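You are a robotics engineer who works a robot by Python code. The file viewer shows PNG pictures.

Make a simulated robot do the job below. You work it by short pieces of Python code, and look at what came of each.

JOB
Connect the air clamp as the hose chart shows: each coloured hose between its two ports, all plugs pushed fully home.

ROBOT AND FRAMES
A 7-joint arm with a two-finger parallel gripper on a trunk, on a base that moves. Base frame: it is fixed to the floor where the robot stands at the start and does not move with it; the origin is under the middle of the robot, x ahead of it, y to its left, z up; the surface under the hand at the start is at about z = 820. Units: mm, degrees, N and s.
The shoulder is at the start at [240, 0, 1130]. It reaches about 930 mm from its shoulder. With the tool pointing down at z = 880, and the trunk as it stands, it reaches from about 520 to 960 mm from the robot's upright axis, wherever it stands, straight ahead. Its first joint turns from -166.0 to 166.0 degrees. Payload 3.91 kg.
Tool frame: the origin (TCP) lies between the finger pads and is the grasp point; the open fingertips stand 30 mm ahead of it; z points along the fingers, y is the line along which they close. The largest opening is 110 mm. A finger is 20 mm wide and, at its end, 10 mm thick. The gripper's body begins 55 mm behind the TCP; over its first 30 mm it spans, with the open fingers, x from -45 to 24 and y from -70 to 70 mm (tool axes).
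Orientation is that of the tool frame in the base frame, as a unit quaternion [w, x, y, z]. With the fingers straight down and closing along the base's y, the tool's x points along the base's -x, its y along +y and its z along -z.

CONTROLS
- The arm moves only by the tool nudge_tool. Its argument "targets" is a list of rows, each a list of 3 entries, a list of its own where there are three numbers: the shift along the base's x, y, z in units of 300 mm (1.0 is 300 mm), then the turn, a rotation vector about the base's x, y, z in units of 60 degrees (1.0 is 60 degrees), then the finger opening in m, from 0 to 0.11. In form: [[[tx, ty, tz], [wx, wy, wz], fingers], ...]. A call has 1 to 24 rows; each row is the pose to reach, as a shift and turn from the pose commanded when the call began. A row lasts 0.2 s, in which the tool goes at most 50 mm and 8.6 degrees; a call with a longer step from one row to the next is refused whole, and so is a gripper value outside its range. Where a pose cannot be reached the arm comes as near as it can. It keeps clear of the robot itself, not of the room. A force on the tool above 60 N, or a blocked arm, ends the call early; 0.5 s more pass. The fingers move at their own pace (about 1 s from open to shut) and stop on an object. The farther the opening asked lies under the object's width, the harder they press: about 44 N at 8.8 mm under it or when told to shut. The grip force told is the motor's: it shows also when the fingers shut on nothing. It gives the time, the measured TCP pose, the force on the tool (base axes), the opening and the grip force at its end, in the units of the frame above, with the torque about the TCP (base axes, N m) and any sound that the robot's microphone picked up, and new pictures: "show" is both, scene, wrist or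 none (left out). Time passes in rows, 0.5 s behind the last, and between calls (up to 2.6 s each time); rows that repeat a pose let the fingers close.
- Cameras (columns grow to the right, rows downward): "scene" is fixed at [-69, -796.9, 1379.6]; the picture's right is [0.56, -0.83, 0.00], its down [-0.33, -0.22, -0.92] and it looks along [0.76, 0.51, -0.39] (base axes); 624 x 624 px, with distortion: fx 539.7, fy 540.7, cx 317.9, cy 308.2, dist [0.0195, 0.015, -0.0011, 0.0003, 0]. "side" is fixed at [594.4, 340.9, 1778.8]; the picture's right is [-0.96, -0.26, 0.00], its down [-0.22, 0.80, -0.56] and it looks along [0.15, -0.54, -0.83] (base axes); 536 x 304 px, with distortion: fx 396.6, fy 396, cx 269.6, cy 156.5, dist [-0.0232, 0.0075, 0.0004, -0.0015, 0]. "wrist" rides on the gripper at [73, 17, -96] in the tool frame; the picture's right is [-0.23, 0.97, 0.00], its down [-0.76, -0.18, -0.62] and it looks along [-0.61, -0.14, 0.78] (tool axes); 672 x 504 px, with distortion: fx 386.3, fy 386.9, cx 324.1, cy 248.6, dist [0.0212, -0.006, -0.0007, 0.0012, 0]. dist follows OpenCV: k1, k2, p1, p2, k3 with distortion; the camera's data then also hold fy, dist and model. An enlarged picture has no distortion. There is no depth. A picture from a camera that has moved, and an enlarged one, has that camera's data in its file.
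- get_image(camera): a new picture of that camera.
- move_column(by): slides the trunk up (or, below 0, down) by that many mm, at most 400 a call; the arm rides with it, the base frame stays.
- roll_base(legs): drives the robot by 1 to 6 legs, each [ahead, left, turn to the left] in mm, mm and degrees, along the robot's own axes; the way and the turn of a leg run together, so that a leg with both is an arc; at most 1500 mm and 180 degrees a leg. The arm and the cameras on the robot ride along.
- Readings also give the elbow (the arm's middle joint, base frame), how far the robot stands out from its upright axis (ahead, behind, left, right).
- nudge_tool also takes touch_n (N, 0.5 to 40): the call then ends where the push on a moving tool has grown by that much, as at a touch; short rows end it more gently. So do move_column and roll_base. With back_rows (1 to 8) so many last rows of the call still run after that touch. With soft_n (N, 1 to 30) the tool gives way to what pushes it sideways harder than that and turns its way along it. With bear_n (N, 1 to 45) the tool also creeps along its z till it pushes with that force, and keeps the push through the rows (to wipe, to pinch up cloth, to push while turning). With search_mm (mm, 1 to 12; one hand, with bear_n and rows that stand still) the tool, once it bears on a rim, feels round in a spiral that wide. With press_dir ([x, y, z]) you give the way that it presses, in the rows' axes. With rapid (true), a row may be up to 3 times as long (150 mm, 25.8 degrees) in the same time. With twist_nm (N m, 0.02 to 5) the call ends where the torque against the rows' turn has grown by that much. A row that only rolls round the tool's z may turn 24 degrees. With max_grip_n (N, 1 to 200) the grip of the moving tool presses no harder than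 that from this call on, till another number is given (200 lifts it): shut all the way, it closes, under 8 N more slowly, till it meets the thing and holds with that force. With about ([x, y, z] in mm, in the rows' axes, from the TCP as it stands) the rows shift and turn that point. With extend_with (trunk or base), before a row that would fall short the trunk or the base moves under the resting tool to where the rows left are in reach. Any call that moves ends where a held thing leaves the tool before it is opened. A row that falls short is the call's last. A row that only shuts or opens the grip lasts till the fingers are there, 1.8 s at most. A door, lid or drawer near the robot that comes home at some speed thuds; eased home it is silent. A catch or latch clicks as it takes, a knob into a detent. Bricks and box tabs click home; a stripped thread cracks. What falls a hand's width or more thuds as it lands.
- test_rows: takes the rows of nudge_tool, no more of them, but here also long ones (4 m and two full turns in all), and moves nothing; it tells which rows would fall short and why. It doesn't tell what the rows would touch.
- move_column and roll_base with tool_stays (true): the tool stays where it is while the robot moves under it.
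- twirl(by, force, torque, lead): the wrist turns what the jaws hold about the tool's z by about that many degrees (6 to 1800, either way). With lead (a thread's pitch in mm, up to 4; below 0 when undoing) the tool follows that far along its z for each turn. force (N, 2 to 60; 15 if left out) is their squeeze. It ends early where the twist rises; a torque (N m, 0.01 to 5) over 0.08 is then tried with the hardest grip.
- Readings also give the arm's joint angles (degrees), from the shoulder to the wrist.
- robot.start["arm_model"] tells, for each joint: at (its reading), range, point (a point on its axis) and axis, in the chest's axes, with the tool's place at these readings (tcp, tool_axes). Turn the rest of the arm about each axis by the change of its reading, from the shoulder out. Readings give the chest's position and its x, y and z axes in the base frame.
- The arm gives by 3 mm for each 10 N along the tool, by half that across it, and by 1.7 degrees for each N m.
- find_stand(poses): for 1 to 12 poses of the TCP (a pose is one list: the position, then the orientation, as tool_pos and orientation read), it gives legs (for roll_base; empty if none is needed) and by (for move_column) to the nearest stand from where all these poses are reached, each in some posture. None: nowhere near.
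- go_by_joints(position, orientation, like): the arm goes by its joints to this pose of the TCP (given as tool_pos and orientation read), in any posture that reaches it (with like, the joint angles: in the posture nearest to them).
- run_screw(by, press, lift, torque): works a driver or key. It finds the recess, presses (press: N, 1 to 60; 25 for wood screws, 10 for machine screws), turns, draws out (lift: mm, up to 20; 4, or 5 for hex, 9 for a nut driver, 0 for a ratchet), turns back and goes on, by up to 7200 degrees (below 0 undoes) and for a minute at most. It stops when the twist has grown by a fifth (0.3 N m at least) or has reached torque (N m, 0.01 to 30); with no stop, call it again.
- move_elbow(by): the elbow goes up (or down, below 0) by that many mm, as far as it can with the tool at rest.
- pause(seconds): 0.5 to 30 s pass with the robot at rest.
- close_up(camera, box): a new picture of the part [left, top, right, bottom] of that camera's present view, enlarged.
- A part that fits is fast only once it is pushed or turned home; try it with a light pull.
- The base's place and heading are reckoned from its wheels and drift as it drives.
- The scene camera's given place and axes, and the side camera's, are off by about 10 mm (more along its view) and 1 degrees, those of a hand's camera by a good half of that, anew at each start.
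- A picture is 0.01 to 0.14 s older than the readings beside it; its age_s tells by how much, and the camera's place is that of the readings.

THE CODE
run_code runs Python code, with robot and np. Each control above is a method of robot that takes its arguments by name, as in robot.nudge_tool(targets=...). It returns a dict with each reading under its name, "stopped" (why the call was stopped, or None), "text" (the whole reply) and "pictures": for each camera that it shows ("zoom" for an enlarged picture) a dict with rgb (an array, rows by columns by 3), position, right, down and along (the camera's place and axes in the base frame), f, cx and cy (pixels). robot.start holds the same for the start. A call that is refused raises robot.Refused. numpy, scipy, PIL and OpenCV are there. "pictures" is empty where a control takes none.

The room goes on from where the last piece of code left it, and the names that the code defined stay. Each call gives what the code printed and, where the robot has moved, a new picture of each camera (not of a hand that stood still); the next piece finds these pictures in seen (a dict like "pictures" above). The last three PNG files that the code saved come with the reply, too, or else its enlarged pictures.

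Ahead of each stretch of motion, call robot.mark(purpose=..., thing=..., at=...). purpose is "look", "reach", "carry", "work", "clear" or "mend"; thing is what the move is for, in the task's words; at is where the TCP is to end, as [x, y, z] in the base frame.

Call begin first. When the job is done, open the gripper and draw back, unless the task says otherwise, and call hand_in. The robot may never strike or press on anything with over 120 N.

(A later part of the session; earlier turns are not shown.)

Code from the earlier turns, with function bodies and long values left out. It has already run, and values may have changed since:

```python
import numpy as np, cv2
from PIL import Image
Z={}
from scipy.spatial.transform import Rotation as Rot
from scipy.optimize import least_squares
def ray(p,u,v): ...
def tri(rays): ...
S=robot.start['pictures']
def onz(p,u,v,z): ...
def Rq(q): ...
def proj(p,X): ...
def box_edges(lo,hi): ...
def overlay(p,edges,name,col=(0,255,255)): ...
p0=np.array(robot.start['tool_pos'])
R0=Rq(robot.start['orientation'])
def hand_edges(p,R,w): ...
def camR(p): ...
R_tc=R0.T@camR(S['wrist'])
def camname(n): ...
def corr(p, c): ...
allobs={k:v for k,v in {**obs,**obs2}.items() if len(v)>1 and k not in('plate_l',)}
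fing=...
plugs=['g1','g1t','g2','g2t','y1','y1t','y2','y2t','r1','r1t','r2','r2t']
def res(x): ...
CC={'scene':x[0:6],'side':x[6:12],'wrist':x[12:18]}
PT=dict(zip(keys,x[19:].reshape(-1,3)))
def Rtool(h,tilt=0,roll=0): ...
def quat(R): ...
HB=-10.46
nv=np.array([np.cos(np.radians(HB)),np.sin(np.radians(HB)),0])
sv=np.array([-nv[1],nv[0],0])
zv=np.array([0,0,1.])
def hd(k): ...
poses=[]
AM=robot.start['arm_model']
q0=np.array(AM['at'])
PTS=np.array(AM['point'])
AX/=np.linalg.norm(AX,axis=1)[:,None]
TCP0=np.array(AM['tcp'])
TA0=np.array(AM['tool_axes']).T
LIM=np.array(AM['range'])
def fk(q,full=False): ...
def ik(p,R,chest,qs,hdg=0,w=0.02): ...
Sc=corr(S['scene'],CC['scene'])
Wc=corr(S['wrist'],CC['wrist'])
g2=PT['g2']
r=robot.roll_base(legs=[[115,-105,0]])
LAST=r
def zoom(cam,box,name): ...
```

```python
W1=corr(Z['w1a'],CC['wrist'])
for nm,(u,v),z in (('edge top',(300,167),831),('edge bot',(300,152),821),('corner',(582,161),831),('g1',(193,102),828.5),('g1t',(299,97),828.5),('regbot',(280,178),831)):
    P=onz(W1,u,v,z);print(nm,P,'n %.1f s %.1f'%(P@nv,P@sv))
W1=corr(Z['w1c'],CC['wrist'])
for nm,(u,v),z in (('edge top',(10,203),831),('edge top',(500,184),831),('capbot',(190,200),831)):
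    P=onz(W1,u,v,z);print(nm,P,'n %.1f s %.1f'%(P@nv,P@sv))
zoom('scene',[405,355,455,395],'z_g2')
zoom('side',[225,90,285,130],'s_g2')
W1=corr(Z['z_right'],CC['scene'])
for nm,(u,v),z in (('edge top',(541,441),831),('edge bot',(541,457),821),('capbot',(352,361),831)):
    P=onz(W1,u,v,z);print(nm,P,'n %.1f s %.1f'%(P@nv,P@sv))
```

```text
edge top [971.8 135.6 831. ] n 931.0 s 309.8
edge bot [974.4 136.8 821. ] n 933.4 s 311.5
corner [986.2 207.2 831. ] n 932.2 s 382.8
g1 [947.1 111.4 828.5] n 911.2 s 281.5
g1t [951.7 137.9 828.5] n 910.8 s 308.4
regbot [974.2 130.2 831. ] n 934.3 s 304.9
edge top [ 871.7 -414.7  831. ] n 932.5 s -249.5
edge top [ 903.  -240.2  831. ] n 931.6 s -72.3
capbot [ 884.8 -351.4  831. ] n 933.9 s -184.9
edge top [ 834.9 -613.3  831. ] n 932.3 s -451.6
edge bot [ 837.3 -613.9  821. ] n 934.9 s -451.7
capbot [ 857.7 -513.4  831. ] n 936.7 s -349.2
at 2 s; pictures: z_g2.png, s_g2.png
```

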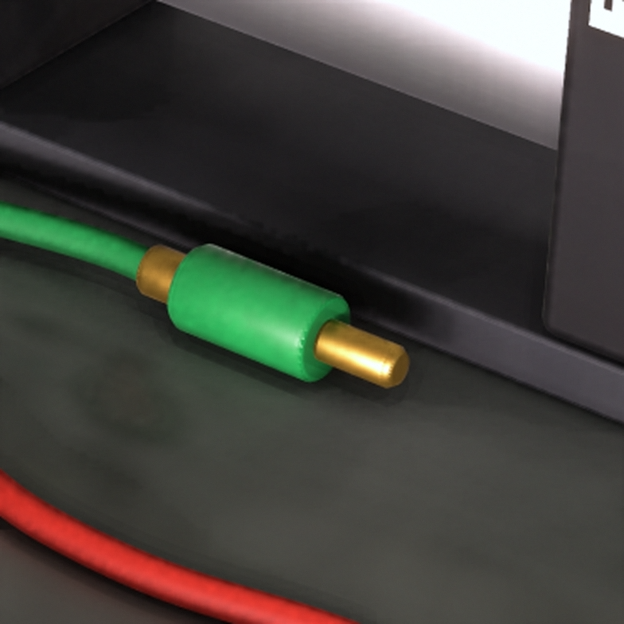

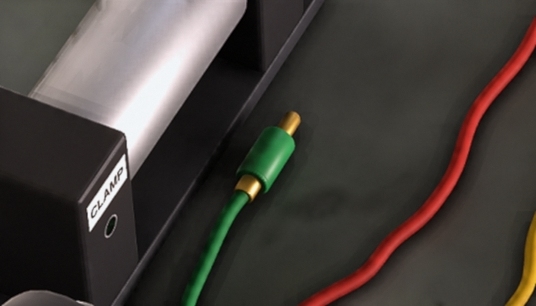

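```python
def cylfit(lst,d,x0):
    rs=[ray(corr(Z[n],CC[camname(n)]),u,v) for n,u,v in lst]
    def f(x):
        c=x[0]*nv+x[1]*zv
        return [abs((c-o)@np.cross(dd,d))/np.linalg.norm(np.cross(dd,d))-x[2] for o,dd in rs]
    s=least_squares(f,x0);return s.x,s.fun
print(cylfit([('z_right',200,146),('z_right',310,182),('z_right',150,233),('z_right',280,273),('s_g2',40,85),('s_g2',140,165),('s_g2',235,25)],sv,[963,865,24]))
# grey cover of the hand, from the scene picture
Hc=corr(Z['z_hand'],CC['scene'])
def toolpt(u,v,y):
    o,d=ray(Hc,u,v);o=R0.T@(o-p0);d=R0.T@d;return o+d*(y-o[1])/d[1]
for nm,u,v,y in (('rail front bot',340,362,-68),('rail back bot',417,348,-68),('cover back bot',406,300,-60),('cover front bot',338,312,-60),('cam low',88,271,0),('cam low2',125,238,0),('cam left',38,226,30),('step',410,490,-70)):
    print(nm,toolpt(u,v,y))

from scipy.interpolate import PchipInterpolator
CMD={'p':np.array([723.0,91.6,1161.0]),'R':Rot.from_rotvec([0,0,0]).as_matrix()@camR(seen['wrist'])@R_tc.T,'w':110.}
LOG=[]
def mkrows(way,vmax=42,wmax=7.6,n=None,ease=True):
    """way: list of (p,R,w); smooth curve through them from the commanded pose"""
    P=np.array([CMD['p']]+[np.array(a[0],float) for a in way]);W=np.array([CMD['w']]+[a[2] for a in way])
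    RV=np.array([np.zeros(3)]+[Rot.from_matrix(a[1]@CMD['R'].T).as_rotvec() for a in way])
    seg=np.maximum.reduce([np.linalg.norm(np.diff(P,axis=0),axis=1)/vmax,np.degrees(np.linalg.norm(np.diff(RV,axis=0),axis=1))/wmax,np.full(len(way),0.6)])
    u=np.r_[0,np.cumsum(seg)]
    f=PchipInterpolator(u,np.c_[P,RV,W]) if len(way)>1 else (lambda t:np.array([np.interp(t,u,c) for c in np.c_[P,RV,W].T]).T)
    for N in ([n] if n else range(max(1,int(np.ceil(u[-1]))),60)):
        if ease and N>=4:
            v=np.ones(N);v[0]=.45;v[-1]=.35
            if N>=7: v[1]=.85;v[-2]=.75
        else: v=np.ones(N)
        t=np.cumsum(v)/v.sum()*u[-1]; Y=np.vstack([np.r_[P[0],0,0,0,W[0]],f(t)])
        dp=np.linalg.norm(np.diff(Y[:,:3],axis=0),axis=1);rr=Rot.from_rotvec(Y[:,3:6]);da=np.degrees((rr[1:]*rr[:-1].inv()).magnitude())
        if dp.max()<=min(49,vmax*1.17) and da.max()<=min(8.5,wmax*1.12): break
    return [[[float(v) for v in (y[:3]-P[0])/300],[float(v) for v in np.degrees(y[3:6])/60],float(np.clip(y[6],0,110)/1000)] for y in Y[1:]]
def run(rows,show=False,**kw):
    global LAST
    r=robot.nudge_tool(targets=rows,**kw);LAST=r
    tp=CMD['p']+np.array(rows[-1][0])*300;tR=Rot.from_rotvec(np.radians(np.array(rows[-1][1])*60)).as_matrix()@CMD['R']
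    mp=np.array(r['tool_pos']);mR=Rq(r['orientation'])
    dR=np.degrees(Rot.from_matrix(mR@tR.T).as_rotvec())
    print('t',r['t'],'stop',r['stopped'],'pos',mp,'err',mp-tp,dR,'F',r['force'],'T',r['torque'],'w',r['width'],r['gripper_force'],'q',r['joint angles'])
    ex=[l for l in r['text'].split('\n') if l.split(':')[0] not in ('t','tool_pos','orientation','force','torque','width','gripper_force','joint angles','elbow','trunk travel left (down, up)','robot x, y, heading','stands out','chest position','chest axes')]
    if ex: print('   ',ex)
    LOG.append((tp,tR,mp,mR,r['stopped']))
    if r['stopped'] or kw.get('bear_n') or kw.get('soft_n'): CMD['p'],CMD['R']=mp,mR
    else: CMD['p'],CMD['R']=tp,tR
    CMD['w']=rows[-1][2]*1000
    return r
def mark(purpose,thing,at): robot.mark(purpose=purpose,thing=thing,at=[round(float(v),1) for v in at])
def B(n,s,h): return n*nv+s*sv+(821+h)*zv
def nsh(P): return np.array([P@nv,P@sv,P[2]-821])
Rg=Rtool(HB-90,0)
pre=B(903,-272,32+75)
rows=mkrows([(B(830,-150,215),Rtool(-72,0),50),(pre,Rg,28)])
print(len(rows));print(robot.test_rows(targets=rows)['text'])
```

```text
(array([963.8, 875.9,  25.5]), array([ 0. ,  0.7,  2.5, -1.9, -0.7, -0.4, -0.3]))
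rail front bot [ 27.8 -68.  -56.5]
rail back bot [-11.9 -68.  -57. ]
cover back bot [-15.9 -60.  -76.6]
cover front bot [ 19.2 -60.  -75.7]
cam low [ 92.3   0.  -97.4]
cam low2 [  73.2    0.  -108.7]
cam left [  92.7   30.  -113.9]
step [  4.2 -70.    2.5]
15
every row is in reach
at 2 s; pictures: scene, wrist, side
```

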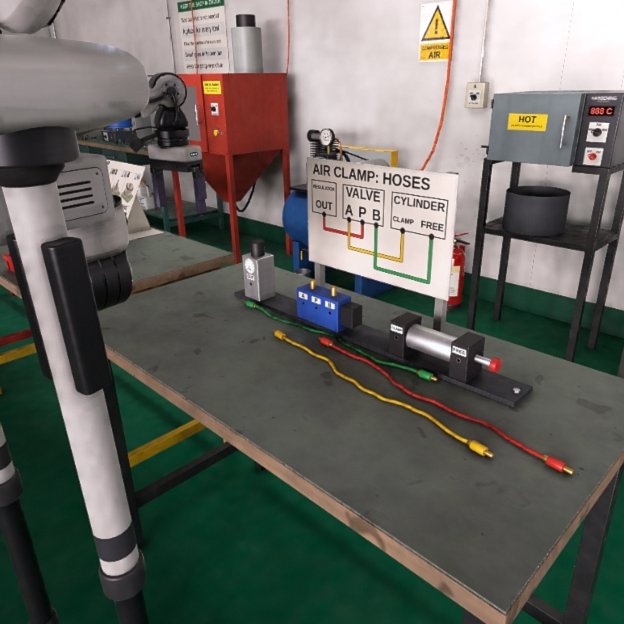

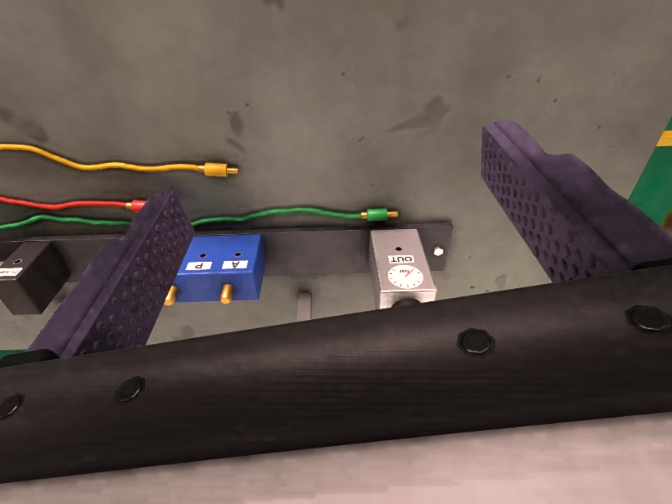

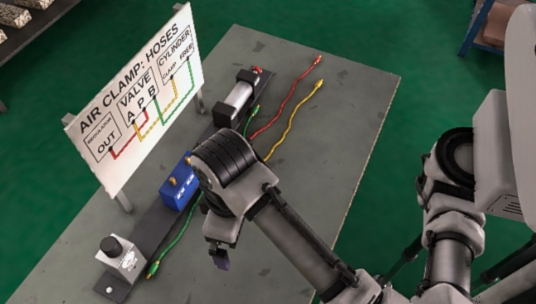

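```python
def tcp_from_tip(F,R): return F-30*R[:,2]
Rg=Rtool(HB-90,0,4)
pre=tcp_from_tip(B(903,-274,55),Rg)
mark('reach','green hose, right plug',tcp_from_tip(B(905,-274,2),Rg))
rows=mkrows([(B(850,-200,190),Rtool(-82,0,3),40),(pre,Rg,26)])
print(len(rows),robot.test_rows(targets=rows)['text'])
r=run(rows)
```

```text
16 every row is in reach
t 5.9 stop None pos [ 836.2 -434.2  906. ] err [ 0.  -1.2  0.1] [ 0.1 -0.2 -0.1] F [-0.5, 0.0, 0.3] T [0.0, -0.01, 0.02] w 30.5 0.0 q [-8.5, 92.9, 95.8, 87.3, -89.3, -82.9, 21.6]
    ["joints allow a turn about the tool's z of: [150.0, -190.0]"]
at 6 s; pictures: scene, wrist, side
```

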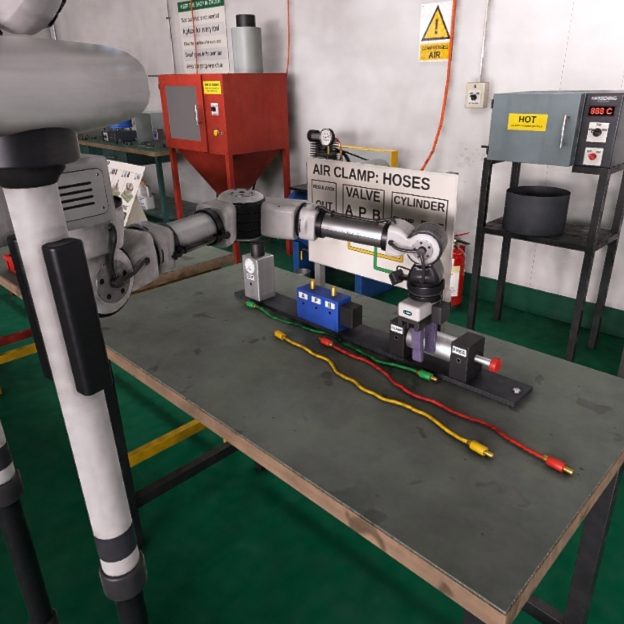

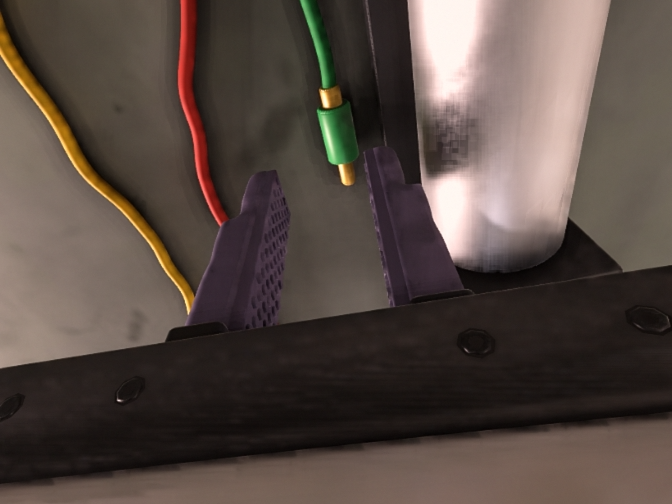

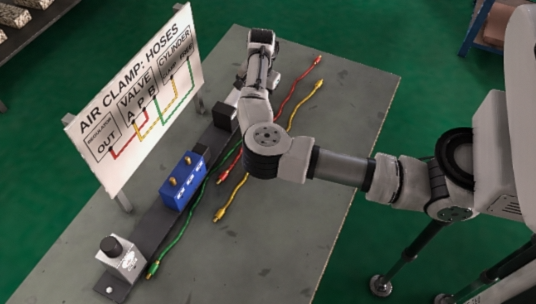

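```python
r=robot.get_image(camera='wrist');print(r['text'])
zoom('wrist',[250,75,420,203],'w2a')
zoom('scene',[390,305,470,385],'z2a')
def plug_edges(c,a,L=26,r=7.5):
    a=a/np.linalg.norm(a);e1=np.cross(zv,a);e1/=np.linalg.norm(e1);e2=np.cross(a,e1);E=[]
    for t,rr in ((-L/2,r),(L/2,r),(L/2+14,3.5),(-L/2-8,4.2)):
        ring=[c+a*t+rr*(np.cos(k)*e1+np.sin(k)*e2) for k in np.linspace(0,2*np.pi,25)]
        E+=list(zip(ring[:-1],ring[1:]))
    return E
def finger_edges(p,R,w):
    E=box_edges((-10,w/2,0),(10,w/2+10,30))+box_edges((-10,-w/2-10,0),(10,-w/2,30))
    return [(p+R@a,p+R@b) for a,b in E]
E=plug_edges(PT['g2'],PT['g2t']-PT['g2'])+[(B(932,-200,10),B(932,-350,10)),(B(932,-200,0),B(932,-350,0))]+finger_edges(CMD['p'],CMD['R'],26)
overlay(corr(Z['w2a'],CC['wrist']),E,'o1');overlay(corr(Z['z2a'],CC['scene']),E,'o2')
Image.fromarray(Z['w2a']['rgb']).save('o3.png')
print(CMD['R'].T@(Z['w2a']['position']-CMD['p']))
```

```text
taken
[ 72.1  17.5 -92.9]
at 6 s; pictures: o1.png, o2.png, o3.png
```

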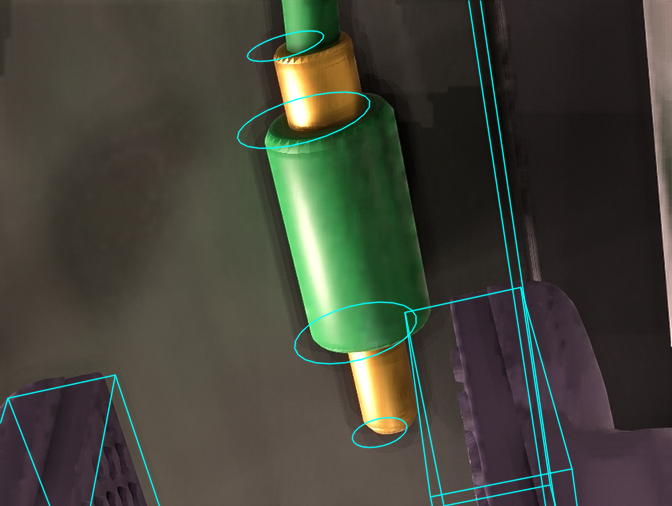

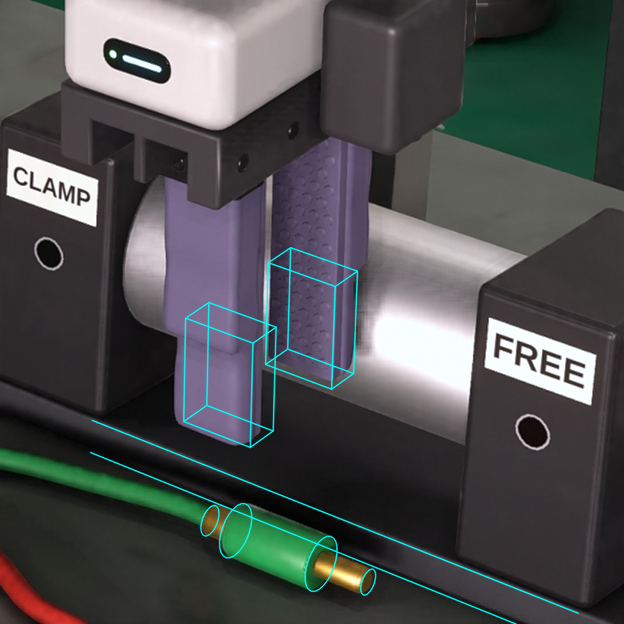

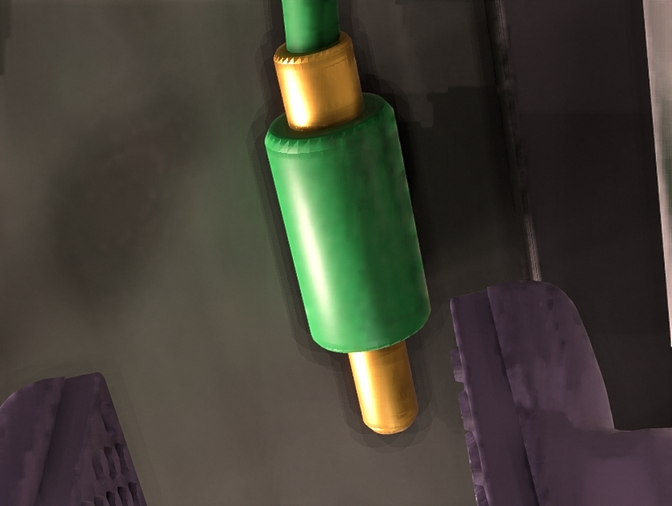

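```python
T_nom=np.array([73.,17.,-96.])
VIEW={}   # wrist picture name -> view id ; poses of the views
POSE={0:(np.array([607.3,196.4,1160.5]),camR(S['wrist'])@R_tc.T),1:(np.array([722.9,91.3,1160.7]),camR(Z['w1a'])@R_tc.T),2:(CMD['p']+np.array([0,-.6,0]),Rot.from_matrix([CMD['R'],camR(Z['w2a'])@R_tc.T,Rq(LAST['orientation'])]).mean().as_matrix())}
for n in ('w_a','w_b','w_fl','w_fr'): VIEW[n]=0
for n in ('w1a','w1b','w1c'): VIEW[n]=1
VIEW['w2a']=2
def wcam(p,tp,tR,e):
    q={k:v for k,v in p.items()}
    q['position']=tp+tR@(T_nom+e[:3]); q['right'],q['down'],q['along']=(tR@R_tc@Rot.from_rotvec(np.radians(e[3:])).as_matrix()).T
    return q
allobs['OUT'].append(('w1a',304,278.5)); allobs['A'].append(('w1b',377,324)); allobs['P'].append(('w1b',263,327.5)); allobs['CLAMP']+= [('w1c',114,279),('z2a',49,254)]; allobs['FREE'].append(('z2a',533,432))
allobs['g1'].append(('w1a',194,101.5)); allobs['g1t'].append(('w1a',298,97)); allobs['y1'].append(('w1b',307,48)); allobs['y1t'].append(('w1b',380,53))
allobs['g2']+= [('w2a',352,225)]; allobs['g2t']+= [('w2a',390,419),('z2a',367,580)]
FING=[(n,u,v,P,0) for n,u,v,P in fing]+[('w2a',104,372,(10,-15.3,30),2),('w2a',449,298,(10,15.3,30),2),('z2a',176,422,(10,-25.3,30),2),('z2a',241,446,(-10,-25.3,30),2),('z2a',332,377,(-10,15.3,30),2)]
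EXT=np.zeros(6)
def BA(verbose=True):
    global CC,EXT,PT,ZT,DP
    keys=list(allobs);vs=sorted(POSE);nvw=len(vs)
    X0=np.array([PT[k] if k in PT else tri([ray(Z[n],u,v) for n,u,v in allobs[k]])[0] for k in keys])
    used={n for k in keys for n,_,_ in allobs[k]}|{f[0] for f in FING}
    def res(x):
        C={'scene':x[0:6],'side':x[6:12]};e=x[12:18];zt=x[18];dp=x[19:19+6*nvw].reshape(-1,6);X=x[19+6*nvw:].reshape(-1,3)
        r=list(C['scene']/np.array([7,7,12,.7,.7,.7]))+list(C['side']/np.array([7,7,12,.7,.7,.7]))+list(e/np.array([5,5,5,.5,.5,.5]))
        TP={}
        for v,d in zip(vs,dp):
            r+=list(d/(np.array([3,3,.7,.1,.1,.2]) if v==0 else np.array([.6,.6,.6,.1,.1,.1])))
            TP[v]=(POSE[v][0]+d[:3],Rot.from_rotvec(np.radians(d[3:])).as_matrix()@POSE[v][1])
        cams={n:(wcam(Z[n],*TP[VIEW[n]],e) if n[0]=='w' else corr(Z[n],C[camname(n)])) for n in used}
        for k,P in zip(keys,X):
            for n,u,v in allobs[k]: r+=list((proj(cams[n],P)[0]-[u,v])/max(1.2,Z[n]['f']*(0.35 if k in PORTS else .6)/np.linalg.norm(P-cams[n]['position'])))
            if k in plugs: r.append((P[2]-zt-7.5)/.7)
        for n,u,v,P,vw in FING: r+=list((proj(cams[n],TP[vw][0]+TP[vw][1]@np.array(P))[0]-[u,v])/(Z[n]['f']*.5/140 if n[0]=='w' else Z[n]['f']*1./1150))
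        r.append((zt-820)/5)
        return np.array(r)
    s=least_squares(res,np.r_[CC['scene'],CC['side'],EXT,821,np.zeros(6*nvw),X0.ravel()],loss='soft_l1')
    x=s.x;CC['scene']=x[:6];CC['side']=x[6:12];EXT=x[12:18];ZT=x[18];DP=dict(zip(vs,x[19:19+6*nvw].reshape(-1,6)))
    PT.update(zip(keys,x[19+6*nvw:].reshape(-1,3)))
    cov=np.linalg.inv(s.jac.T@s.jac)
    if verbose:
        print('cost',s.cost,'ext',np.round(EXT,2).tolist(),'sd',np.round(np.sqrt(np.diag(cov))[12:19],2).tolist(),'zt',ZT)
        for v in vs: print(v,np.round(DP[v],2).tolist())
        for k in PORTS+plugs: print(k,nsh(PT[k]))
        print(np.round(res(x)[-1-2*len(FING):],1))
PORTS=['OUT','A','P','B','CLAMP','FREE']
BA()
def vpose(v): return POSE[v][0]+DP[v][:3],Rot.from_rotvec(np.radians(DP[v][3:])).as_matrix()@POSE[v][1]
W=wcam(Z['w2a'],*vpose(2),EXT)
print(nsh(onz(W,497,0,ZT+10)),nsh(onz(W,535,275,ZT+10)),'cmd offset',nsh(CMD['p'])-nsh(vpose(2)[0]))
E=plug_edges(PT['g2'],PT['g2t']-PT['g2'])+finger_edges(*vpose(2),30.5)
overlay(W,E,'o1')
```

```text
cost 26.19084251513136 ext [-4.49, -2.15, 1.5, -0.03, 0.19, -0.06] sd [0.63, 0.58, 0.67, 0.21, 0.21, 0.15, 0.99] zt 820.0356374331016
0 [1.38, -1.02, -0.21, 0.01, -0.0, -0.0]
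1 [-0.08, 0.04, 0.07, 0.0, 0.0, -0.01]
2 [0.02, 0.01, 0.02, 0.0, 0.0, 0.01]
OUT [933.1 304.1  53.6]
A [932.8  99.7  53.8]
P [932.4  54.9  54.1]
B [933.3  10.5  53.7]
CLAMP [ 932.6 -184.8   53.9]
FREE [ 933.2 -334.    53.5]
g1 [911.5 281.3   6.8]
g1t [911.5 307.6   6.4]
g2 [ 912.9 -275.9    6.5]
g2t [ 912.7 -302.     6.8]
y1 [837.6  82.8   6.6]
y1t [840.7 109.1   6. ]
y2 [ 773.3 -470.9    6.6]
y2t [ 771.1 -496.1    6.5]
r1 [885.3 -23.6   6.9]
r1t [888.    1.6   6.2]
r2 [ 820.5 -576.5    6.5]
r2t [ 818.2 -601.7    6.5]
[ 0.2  0.1  0.9  0.7 -0.2 -0.5 -0.   0.8 -0.8  0.1  0.5 -0.4 -1.2 -0.1  0.7 -0.1  0.3 -0.4 -1.  -0.  -0.6 -0.5 -0.2  0.1  0.   0.9  0. ]
[ 933.1 -254.9    9. ] [ 933.  -286.6    9. ] cmd offset [-0.1  0.6 -0. ]
at 6 s; pictures: o1.png
```

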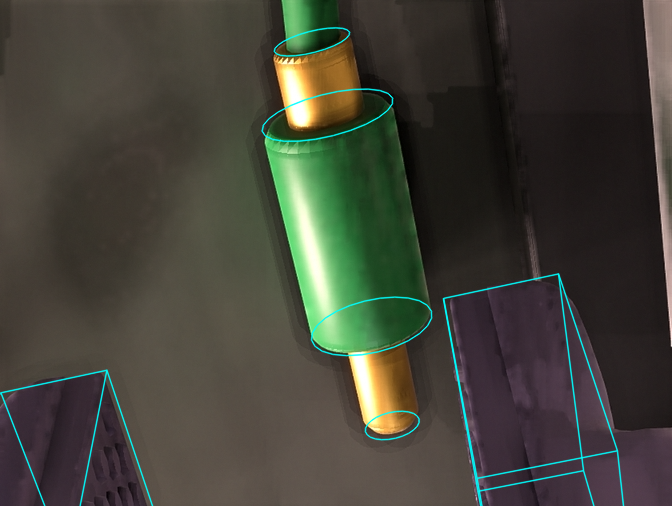

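```python
def B(n,s,h): return n*nv+s*sv+(820+h)*zv
def nsh(P): return np.array([P@nv,P@sv,P[2]-820])
_mk=mkrows
def mkrows(way,wfrom=0.0,**kw):
    rows=_mk(way,**kw);w0=CMD['w']/1000;w1=way[-1][2]/1000
    for i,r in enumerate(rows): r[2]=float(w1 if i>=wfrom*len(rows) else w0)
    return rows
def hold(w,n=1): return [[[0.,0.,0.],[0.,0.,0.],w/1000]]*n
way=[(tcp_from_tip(B(910.0,-273.4,28),Rg),Rg,22),(tcp_from_tip(B(911.0,-273.4,14),Rg),Rg,22),(tcp_from_tip(B(909.5,-273.4,2.0),Rg),Rg,22)]
rows=mkrows(way,vmax=6,ease=False)
print(len(rows))
r=run(rows,touch_n=4)
```

```text
10
t 8.5 stop None pos [ 842.7 -434.1  852.1] err [ 0.  -0.5  0.2] [-0.2  0.4 -0.2] F [-0.3, 0.3, -0.1] T [-0.01, -0.01, 0.02] w 22.1 0.1 q [-7.7, 87.9, 98.3, 84.5, -85.3, -79.9, 22.9]
    ["joints allow a turn about the tool's z of: [150.0, -210.0]"]
at 9 s; pictures: scene, wrist, side
```

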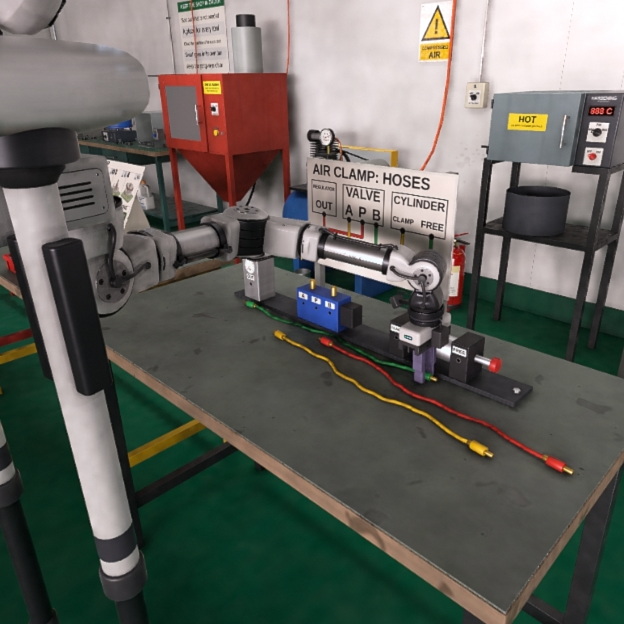

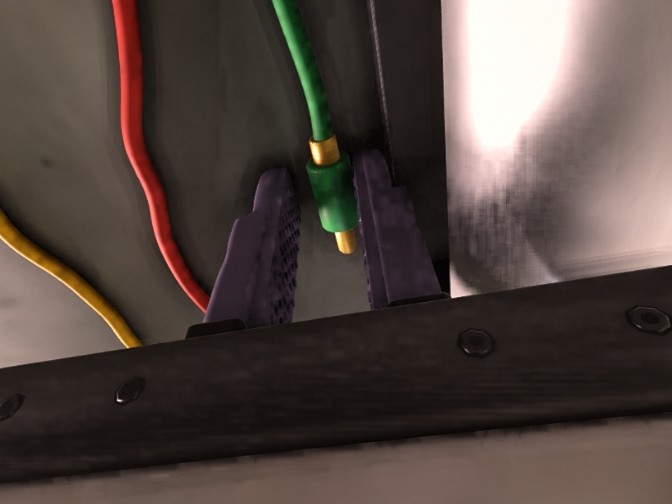

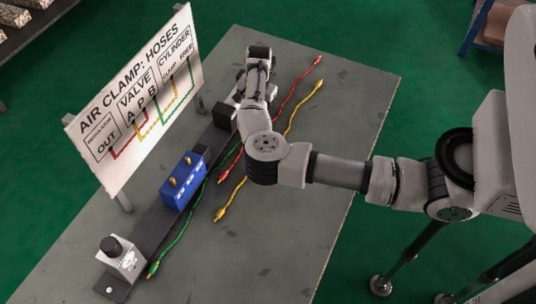

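```python
def newview(names):
    v=max(POSE)+1
    POSE[v]=(CMD['p']+OFF,Rot.from_matrix([CMD['R'],camR(Z[names[0]])@R_tc.T,Rq(LAST['orientation'])]).mean().as_matrix())
    DP[v]=np.zeros(6)
    for n in names: VIEW[n]=v
    return v
OFF=np.array([0,-.6,0.])
zoom('wrist',[255,125,425,265],'w3a');zoom('scene',[400,345,455,400],'z3a')
v=newview(['w3a'])
W=wcam(Z['w3a'],*vpose(v),EXT)
overlay(W,plug_edges(PT['g2'],PT['g2t']-PT['g2'])+finger_edges(*vpose(v),22),'o1')
r=run(hold(0))
zoom('wrist',[255,125,425,265],'w3b');VIEW['w3b']=v
```

```text
t 9.3 stop None pos [ 842.6 -433.9  852.2] err [-0.1 -0.3  0.3] [-0.5 -0.1 -0.2] F [-0.2, -0.1, 0.0] T [0.03, 0.03, -0.03] w 13.4 44.1 q [-8.0, 87.9, 98.3, 85.0, -85.0, -79.5, 22.7]
    ['mean force: [0.27, 0.04, 0.14]', "joints allow a turn about the tool's z of: [150.0, -210.0]"]
at 9 s; pictures: scene, wrist, side, z3a.png, o1.png, w3b.png
```

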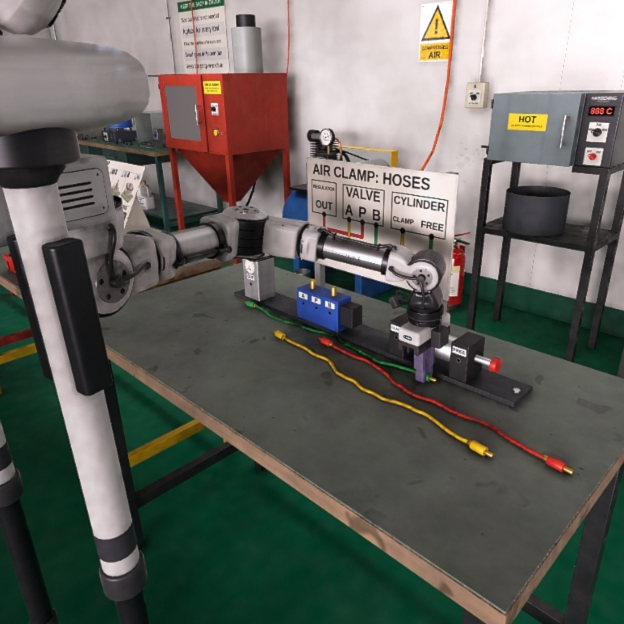

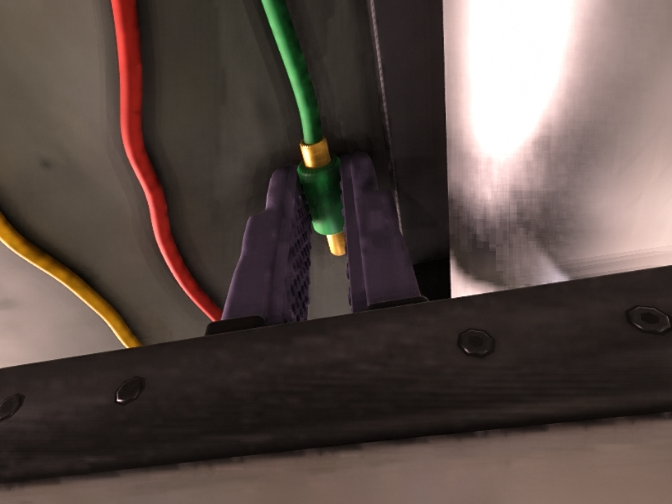

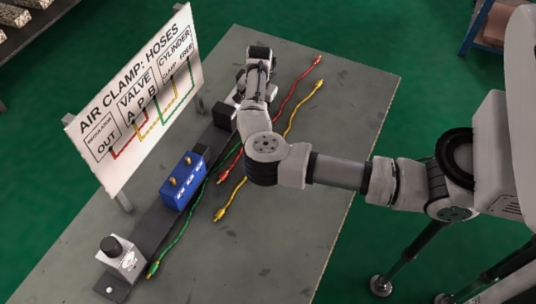

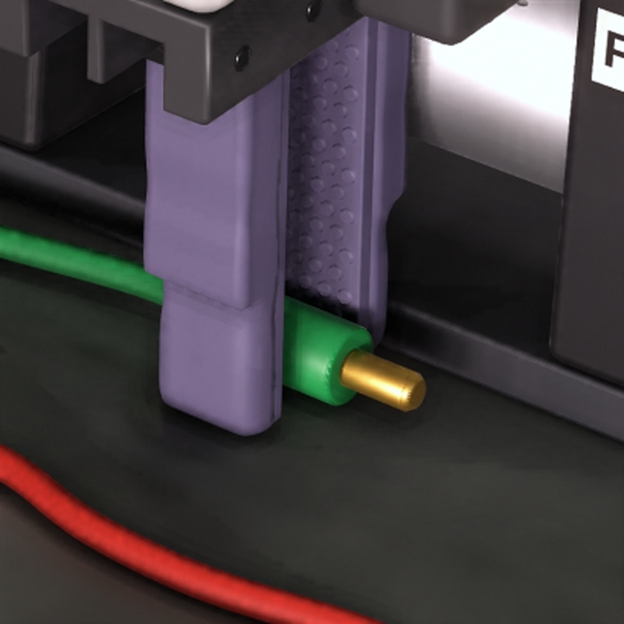

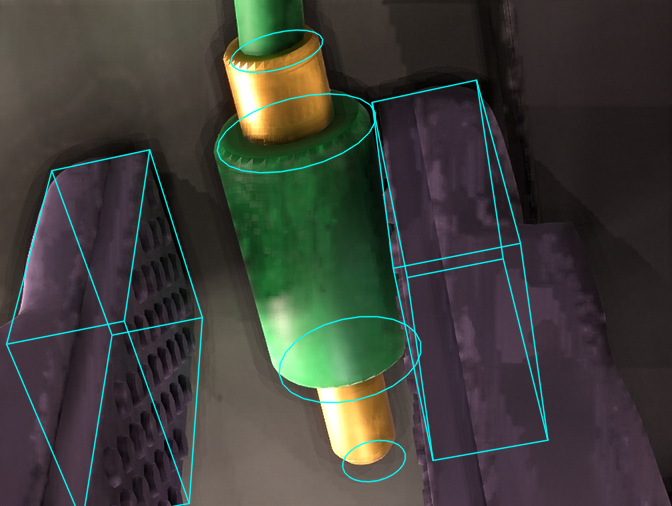

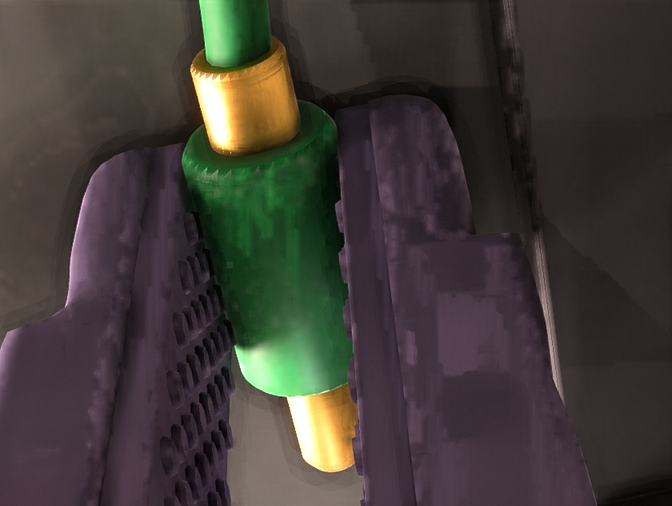

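```python
tp,tR=vpose(v)
def grip_state(plug_c,tp,tR):
    c=tR.T@(plug_c-tp); c[1]=0
    return c
INH=grip_state(B(909.5,-275.6,7.5),tp,tR);print(INH)
def tcp_for(P,R): return P-R@INH-OFF
Ri=Rtool(HB,0,0)
port=PT['FREE']; pn=nsh(port)
mark('carry','green hose, right plug to FREE',tcp_for(port-13*nv,Ri))
Ra=Rtool(HB-80,0,3);Rb=Rtool(HB-30,0,1)
way=[(tcp_for(B(903,-278,30),Ra),Ra,0),(tcp_for(B(890,-315,55),Rb),Rb,0),(tcp_for(B(896,pn[1],pn[2]),Ri),Ri,0)]
rows=mkrows(way,vmax=14,wmax=7.2)
print(len(rows),robot.test_rows(targets=rows)['text'])
r=run(rows)
zoom('wrist',[255,160,425,320],'w4a');zoom('scene',[420,330,480,390],'z4a')
v=newview(['w4a'])
```

```text
[-1.6  0.  24.5]
14 every row is in reach
t 12.6 stop None pos [ 817.5 -491.3  898.7] err [-1.4 -1.1 -0.3] [ 0.2 -0.4  0. ] F [0.8, 0.4, 0.0] T [-0.03, -0.01, -0.02] w 13.4 43.9 q [0.8, 90.4, 94.6, 78.3, -90.9, -85.7, -68.7]
    ["joints allow a turn about the tool's z of: [240.0, -100.0]"]
at 13 s; pictures: scene, wrist, side, w4a.png, z4a.png
```

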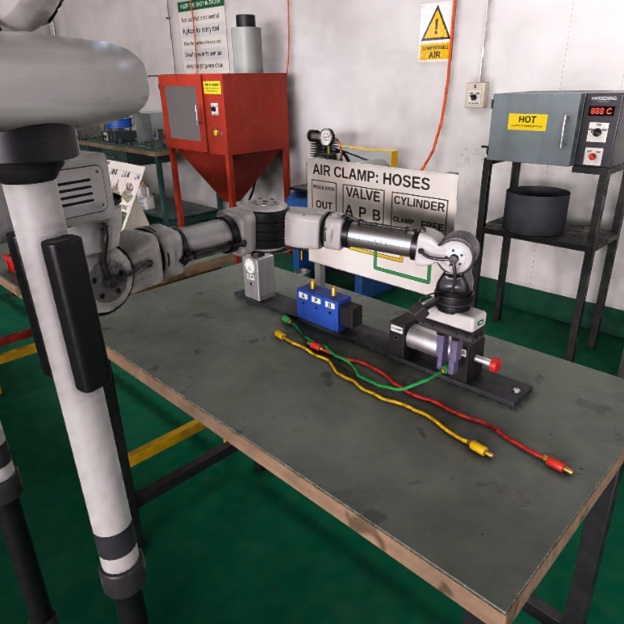

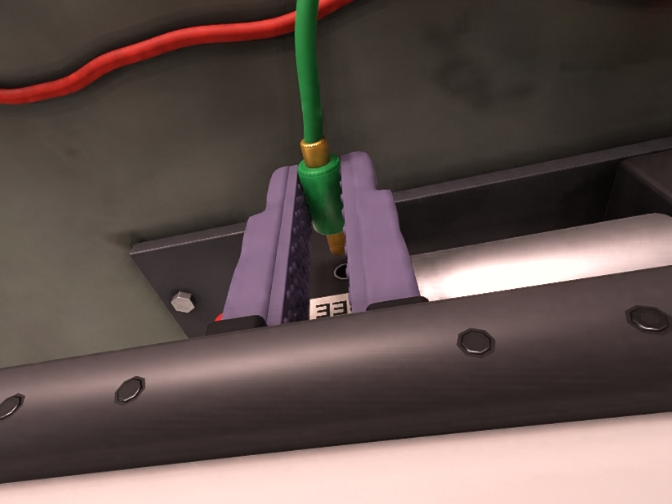

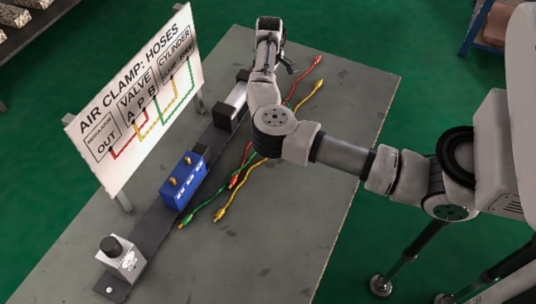

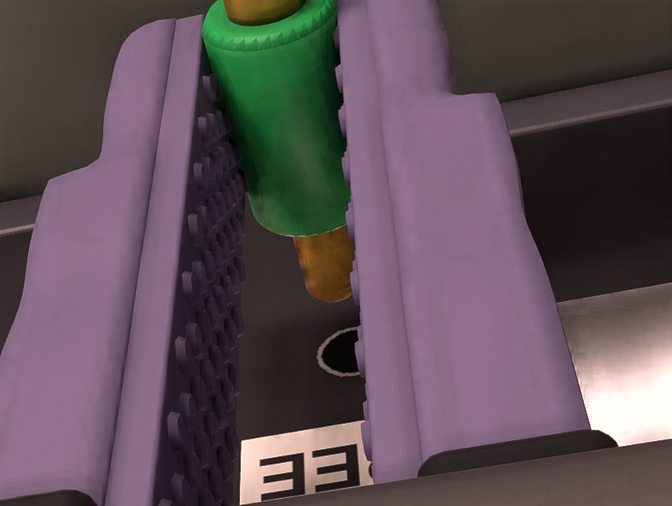

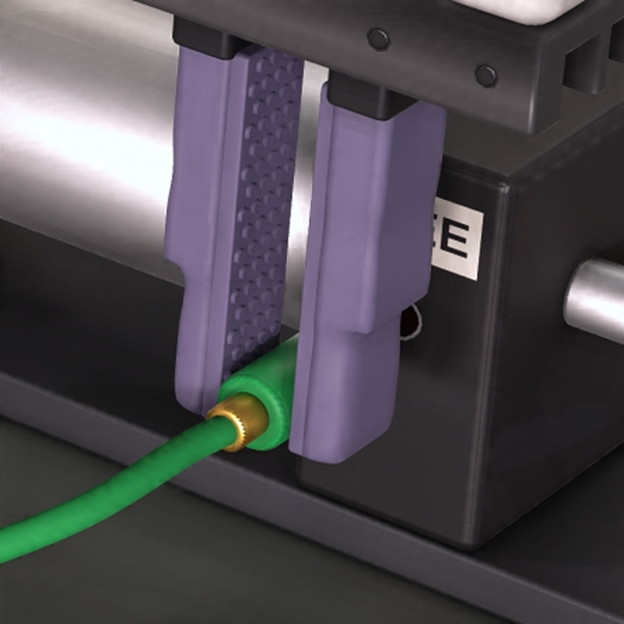

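```python
def ring(c,a,r,N=32):
    a=a/np.linalg.norm(a);e1=np.cross(zv,a);e1/=np.linalg.norm(e1);e2=np.cross(a,e1)
    return np.array([c+r*(np.cos(k)*e1+np.sin(k)*e2) for k in np.linspace(0,2*np.pi,N+1)])
def redges(Rg_): return list(zip(Rg_[:-1],Rg_[1:]))
def onn(p,u,v,n):
    o,d=ray(p,u,v);return o+d*(n-o@nv)/(d@nv)
def fit_ring(cam,pts,c0,a,r0,free='sh',rfree=True):
    pts=np.array(pts,float)
    def f(x):
        c=c0+x[0]*sv+x[1]*zv;rr=r0+(x[2] if rfree else 0)
        U=proj(cam,ring(c,a,rr,720))
        return np.r_[[np.min(np.linalg.norm(U-p,axis=1)) for p in pts],x[2]*1.0]
    s=least_squares(f,[0.1,0.1,0.],diff_step=None,x_scale=1,jac='3-point')
    return c0+s.x[0]*sv+s.x[1]*zv,r0+s.x[2],s.fun
tp,tR=vpose(v);W=wcam(Z['w4a'],tp,tR,EXT)
c=tp+tR@INH;a=-tR[:,0]
print('plug',nsh(c),'port',nsh(PT['FREE']))
pts=[(318,355),(325,341),(340,331),(355,328),(325,368),(340,374),(356,374)]
cc,rr,ff=fit_ring(W,pts,PT['FREE'],nv,4.5);print(nsh(cc),rr,ff)
E=plug_edges(c,a)+redges(ring(PT['FREE'],nv,4.5))+finger_edges(tp,tR,13.4)
overlay(W,E,'o1');overlay(corr(Z['z4a'],CC['scene']),E,'o2')
```

```text
plug [ 896.1 -333.9   54.5] port [ 933.2 -334.    54.5]
[ 933.2 -334.3   53.9] 4.457400157552926 [ 0.4  0.1  0.2  0.3  0.5  0.4  0.6 -0. ]
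at 13 s; pictures: o1.png, o2.png
```

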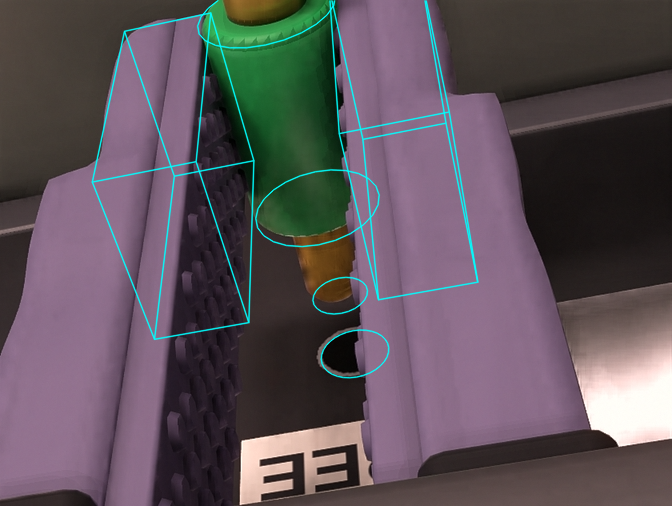

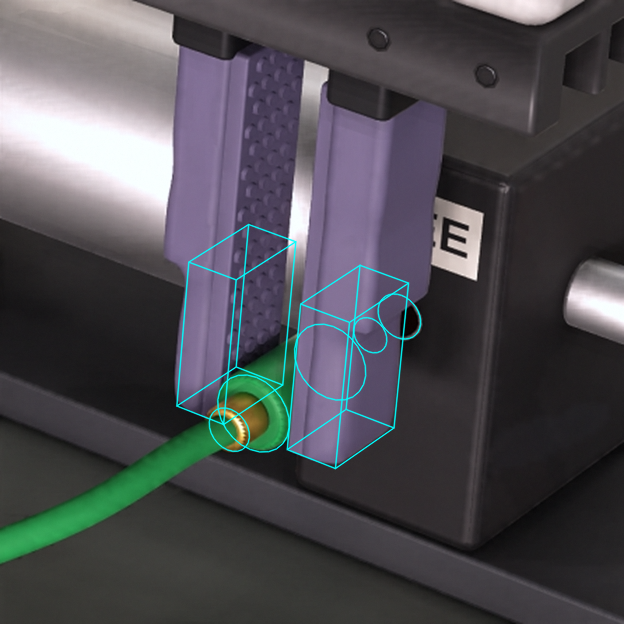

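```python
def line(d,steps,w=0): return [[[float(x) for x in np.array(d)*s/300],[0.,0.,0.],w/1000] for s in steps]
mark('work','green hose, push plug into FREE',CMD['p']+25*nv)
p_before=CMD['p'].copy()
r=run(line(nv,[4,8,11,14,17,19.5,22,24,26,27.5,29]),touch_n=22)
print(nsh(np.array(r['tool_pos']))-nsh(p_before))
zoom('wrist',[255,130,425,290],'w5a');zoom('scene',[425,330,485,390],'z5a')
```

```text
t 15.4 stop None pos [ 844.9 -495.8  899.5] err [-2.6 -0.3  0.5] [ 0.5  0.4 -0.2] F [-11.9, 5.7, 2.0] T [0.09, 0.2, 0.06] w 13.4 43.8 q [3.5, 89.6, 93.9, 70.5, -91.2, -86.9, -63.4]
    ["joints allow a turn about the tool's z of: [230.0, -110.0]", 'heard: snap']
[26.5 -0.8  0.5]
at 15 s; pictures: scene, wrist, side, w5a.png, z5a.png
```

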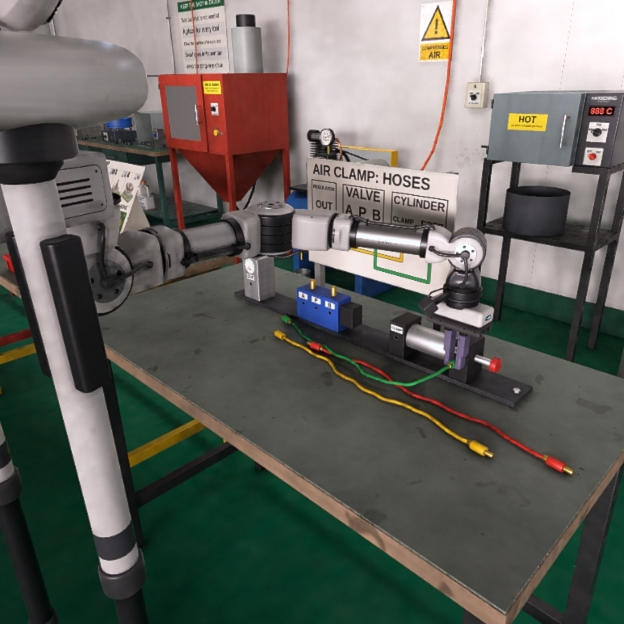

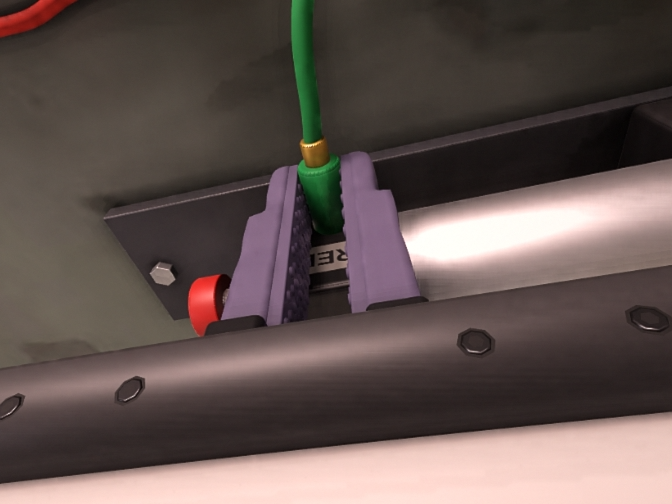

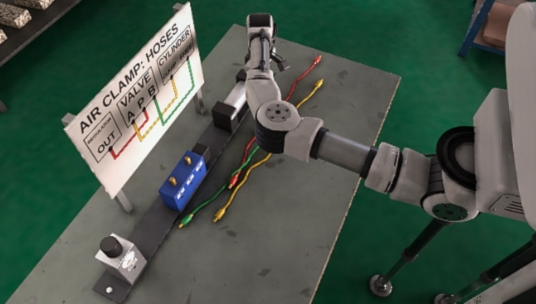

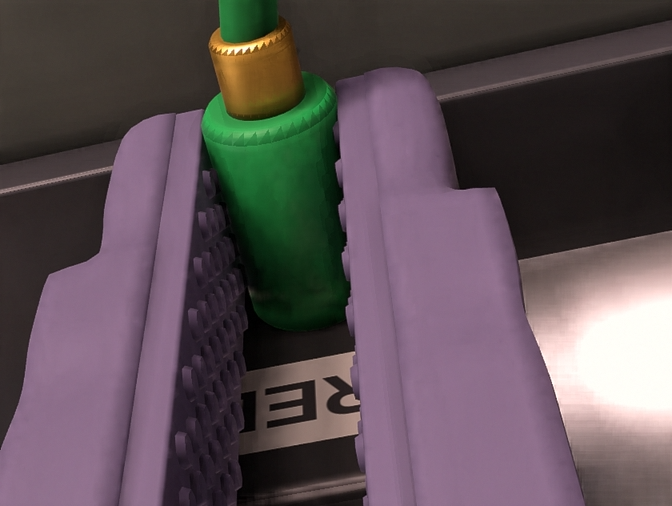

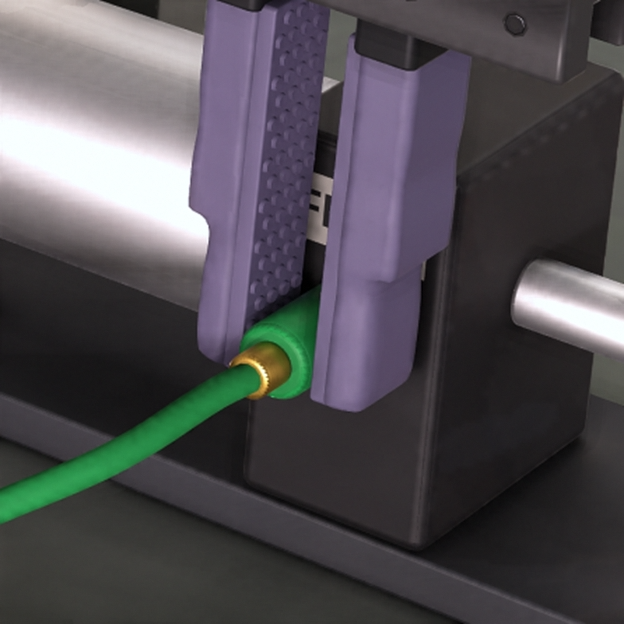

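```python
mark('work','green hose, light pull at FREE',CMD['p']-3.3*nv)
r=run(line(-nv,[1.8,3.3,3.3,3.3]))
print(np.array(r['force'])@nv,np.array(r['force'])@sv)
zoom('scene',[270,300,350,380],'z6a');zoom('side',[160,150,260,240],'s6a')
```

```text
t 16.2 stop None pos [ 844.8 -495.7  899.4] err [ 0.6 -0.8  0.4] [ 0.4 -0.2 -0.2] F [-2.8, 1.2, -0.4] T [0.07, 0.1, 0.02] w 13.4 44.7 q [3.1, 89.6, 93.9, 71.3, -90.7, -86.6, -63.9]
    ['mean force: [-3.04, 1.71, -0.28]', "joints allow a turn about the tool's z of: [230.0, -110.0]"]
-2.9713281462063796 0.6717209595968852
at 16 s; pictures: scene, wrist, side, z6a.png, s6a.png
```

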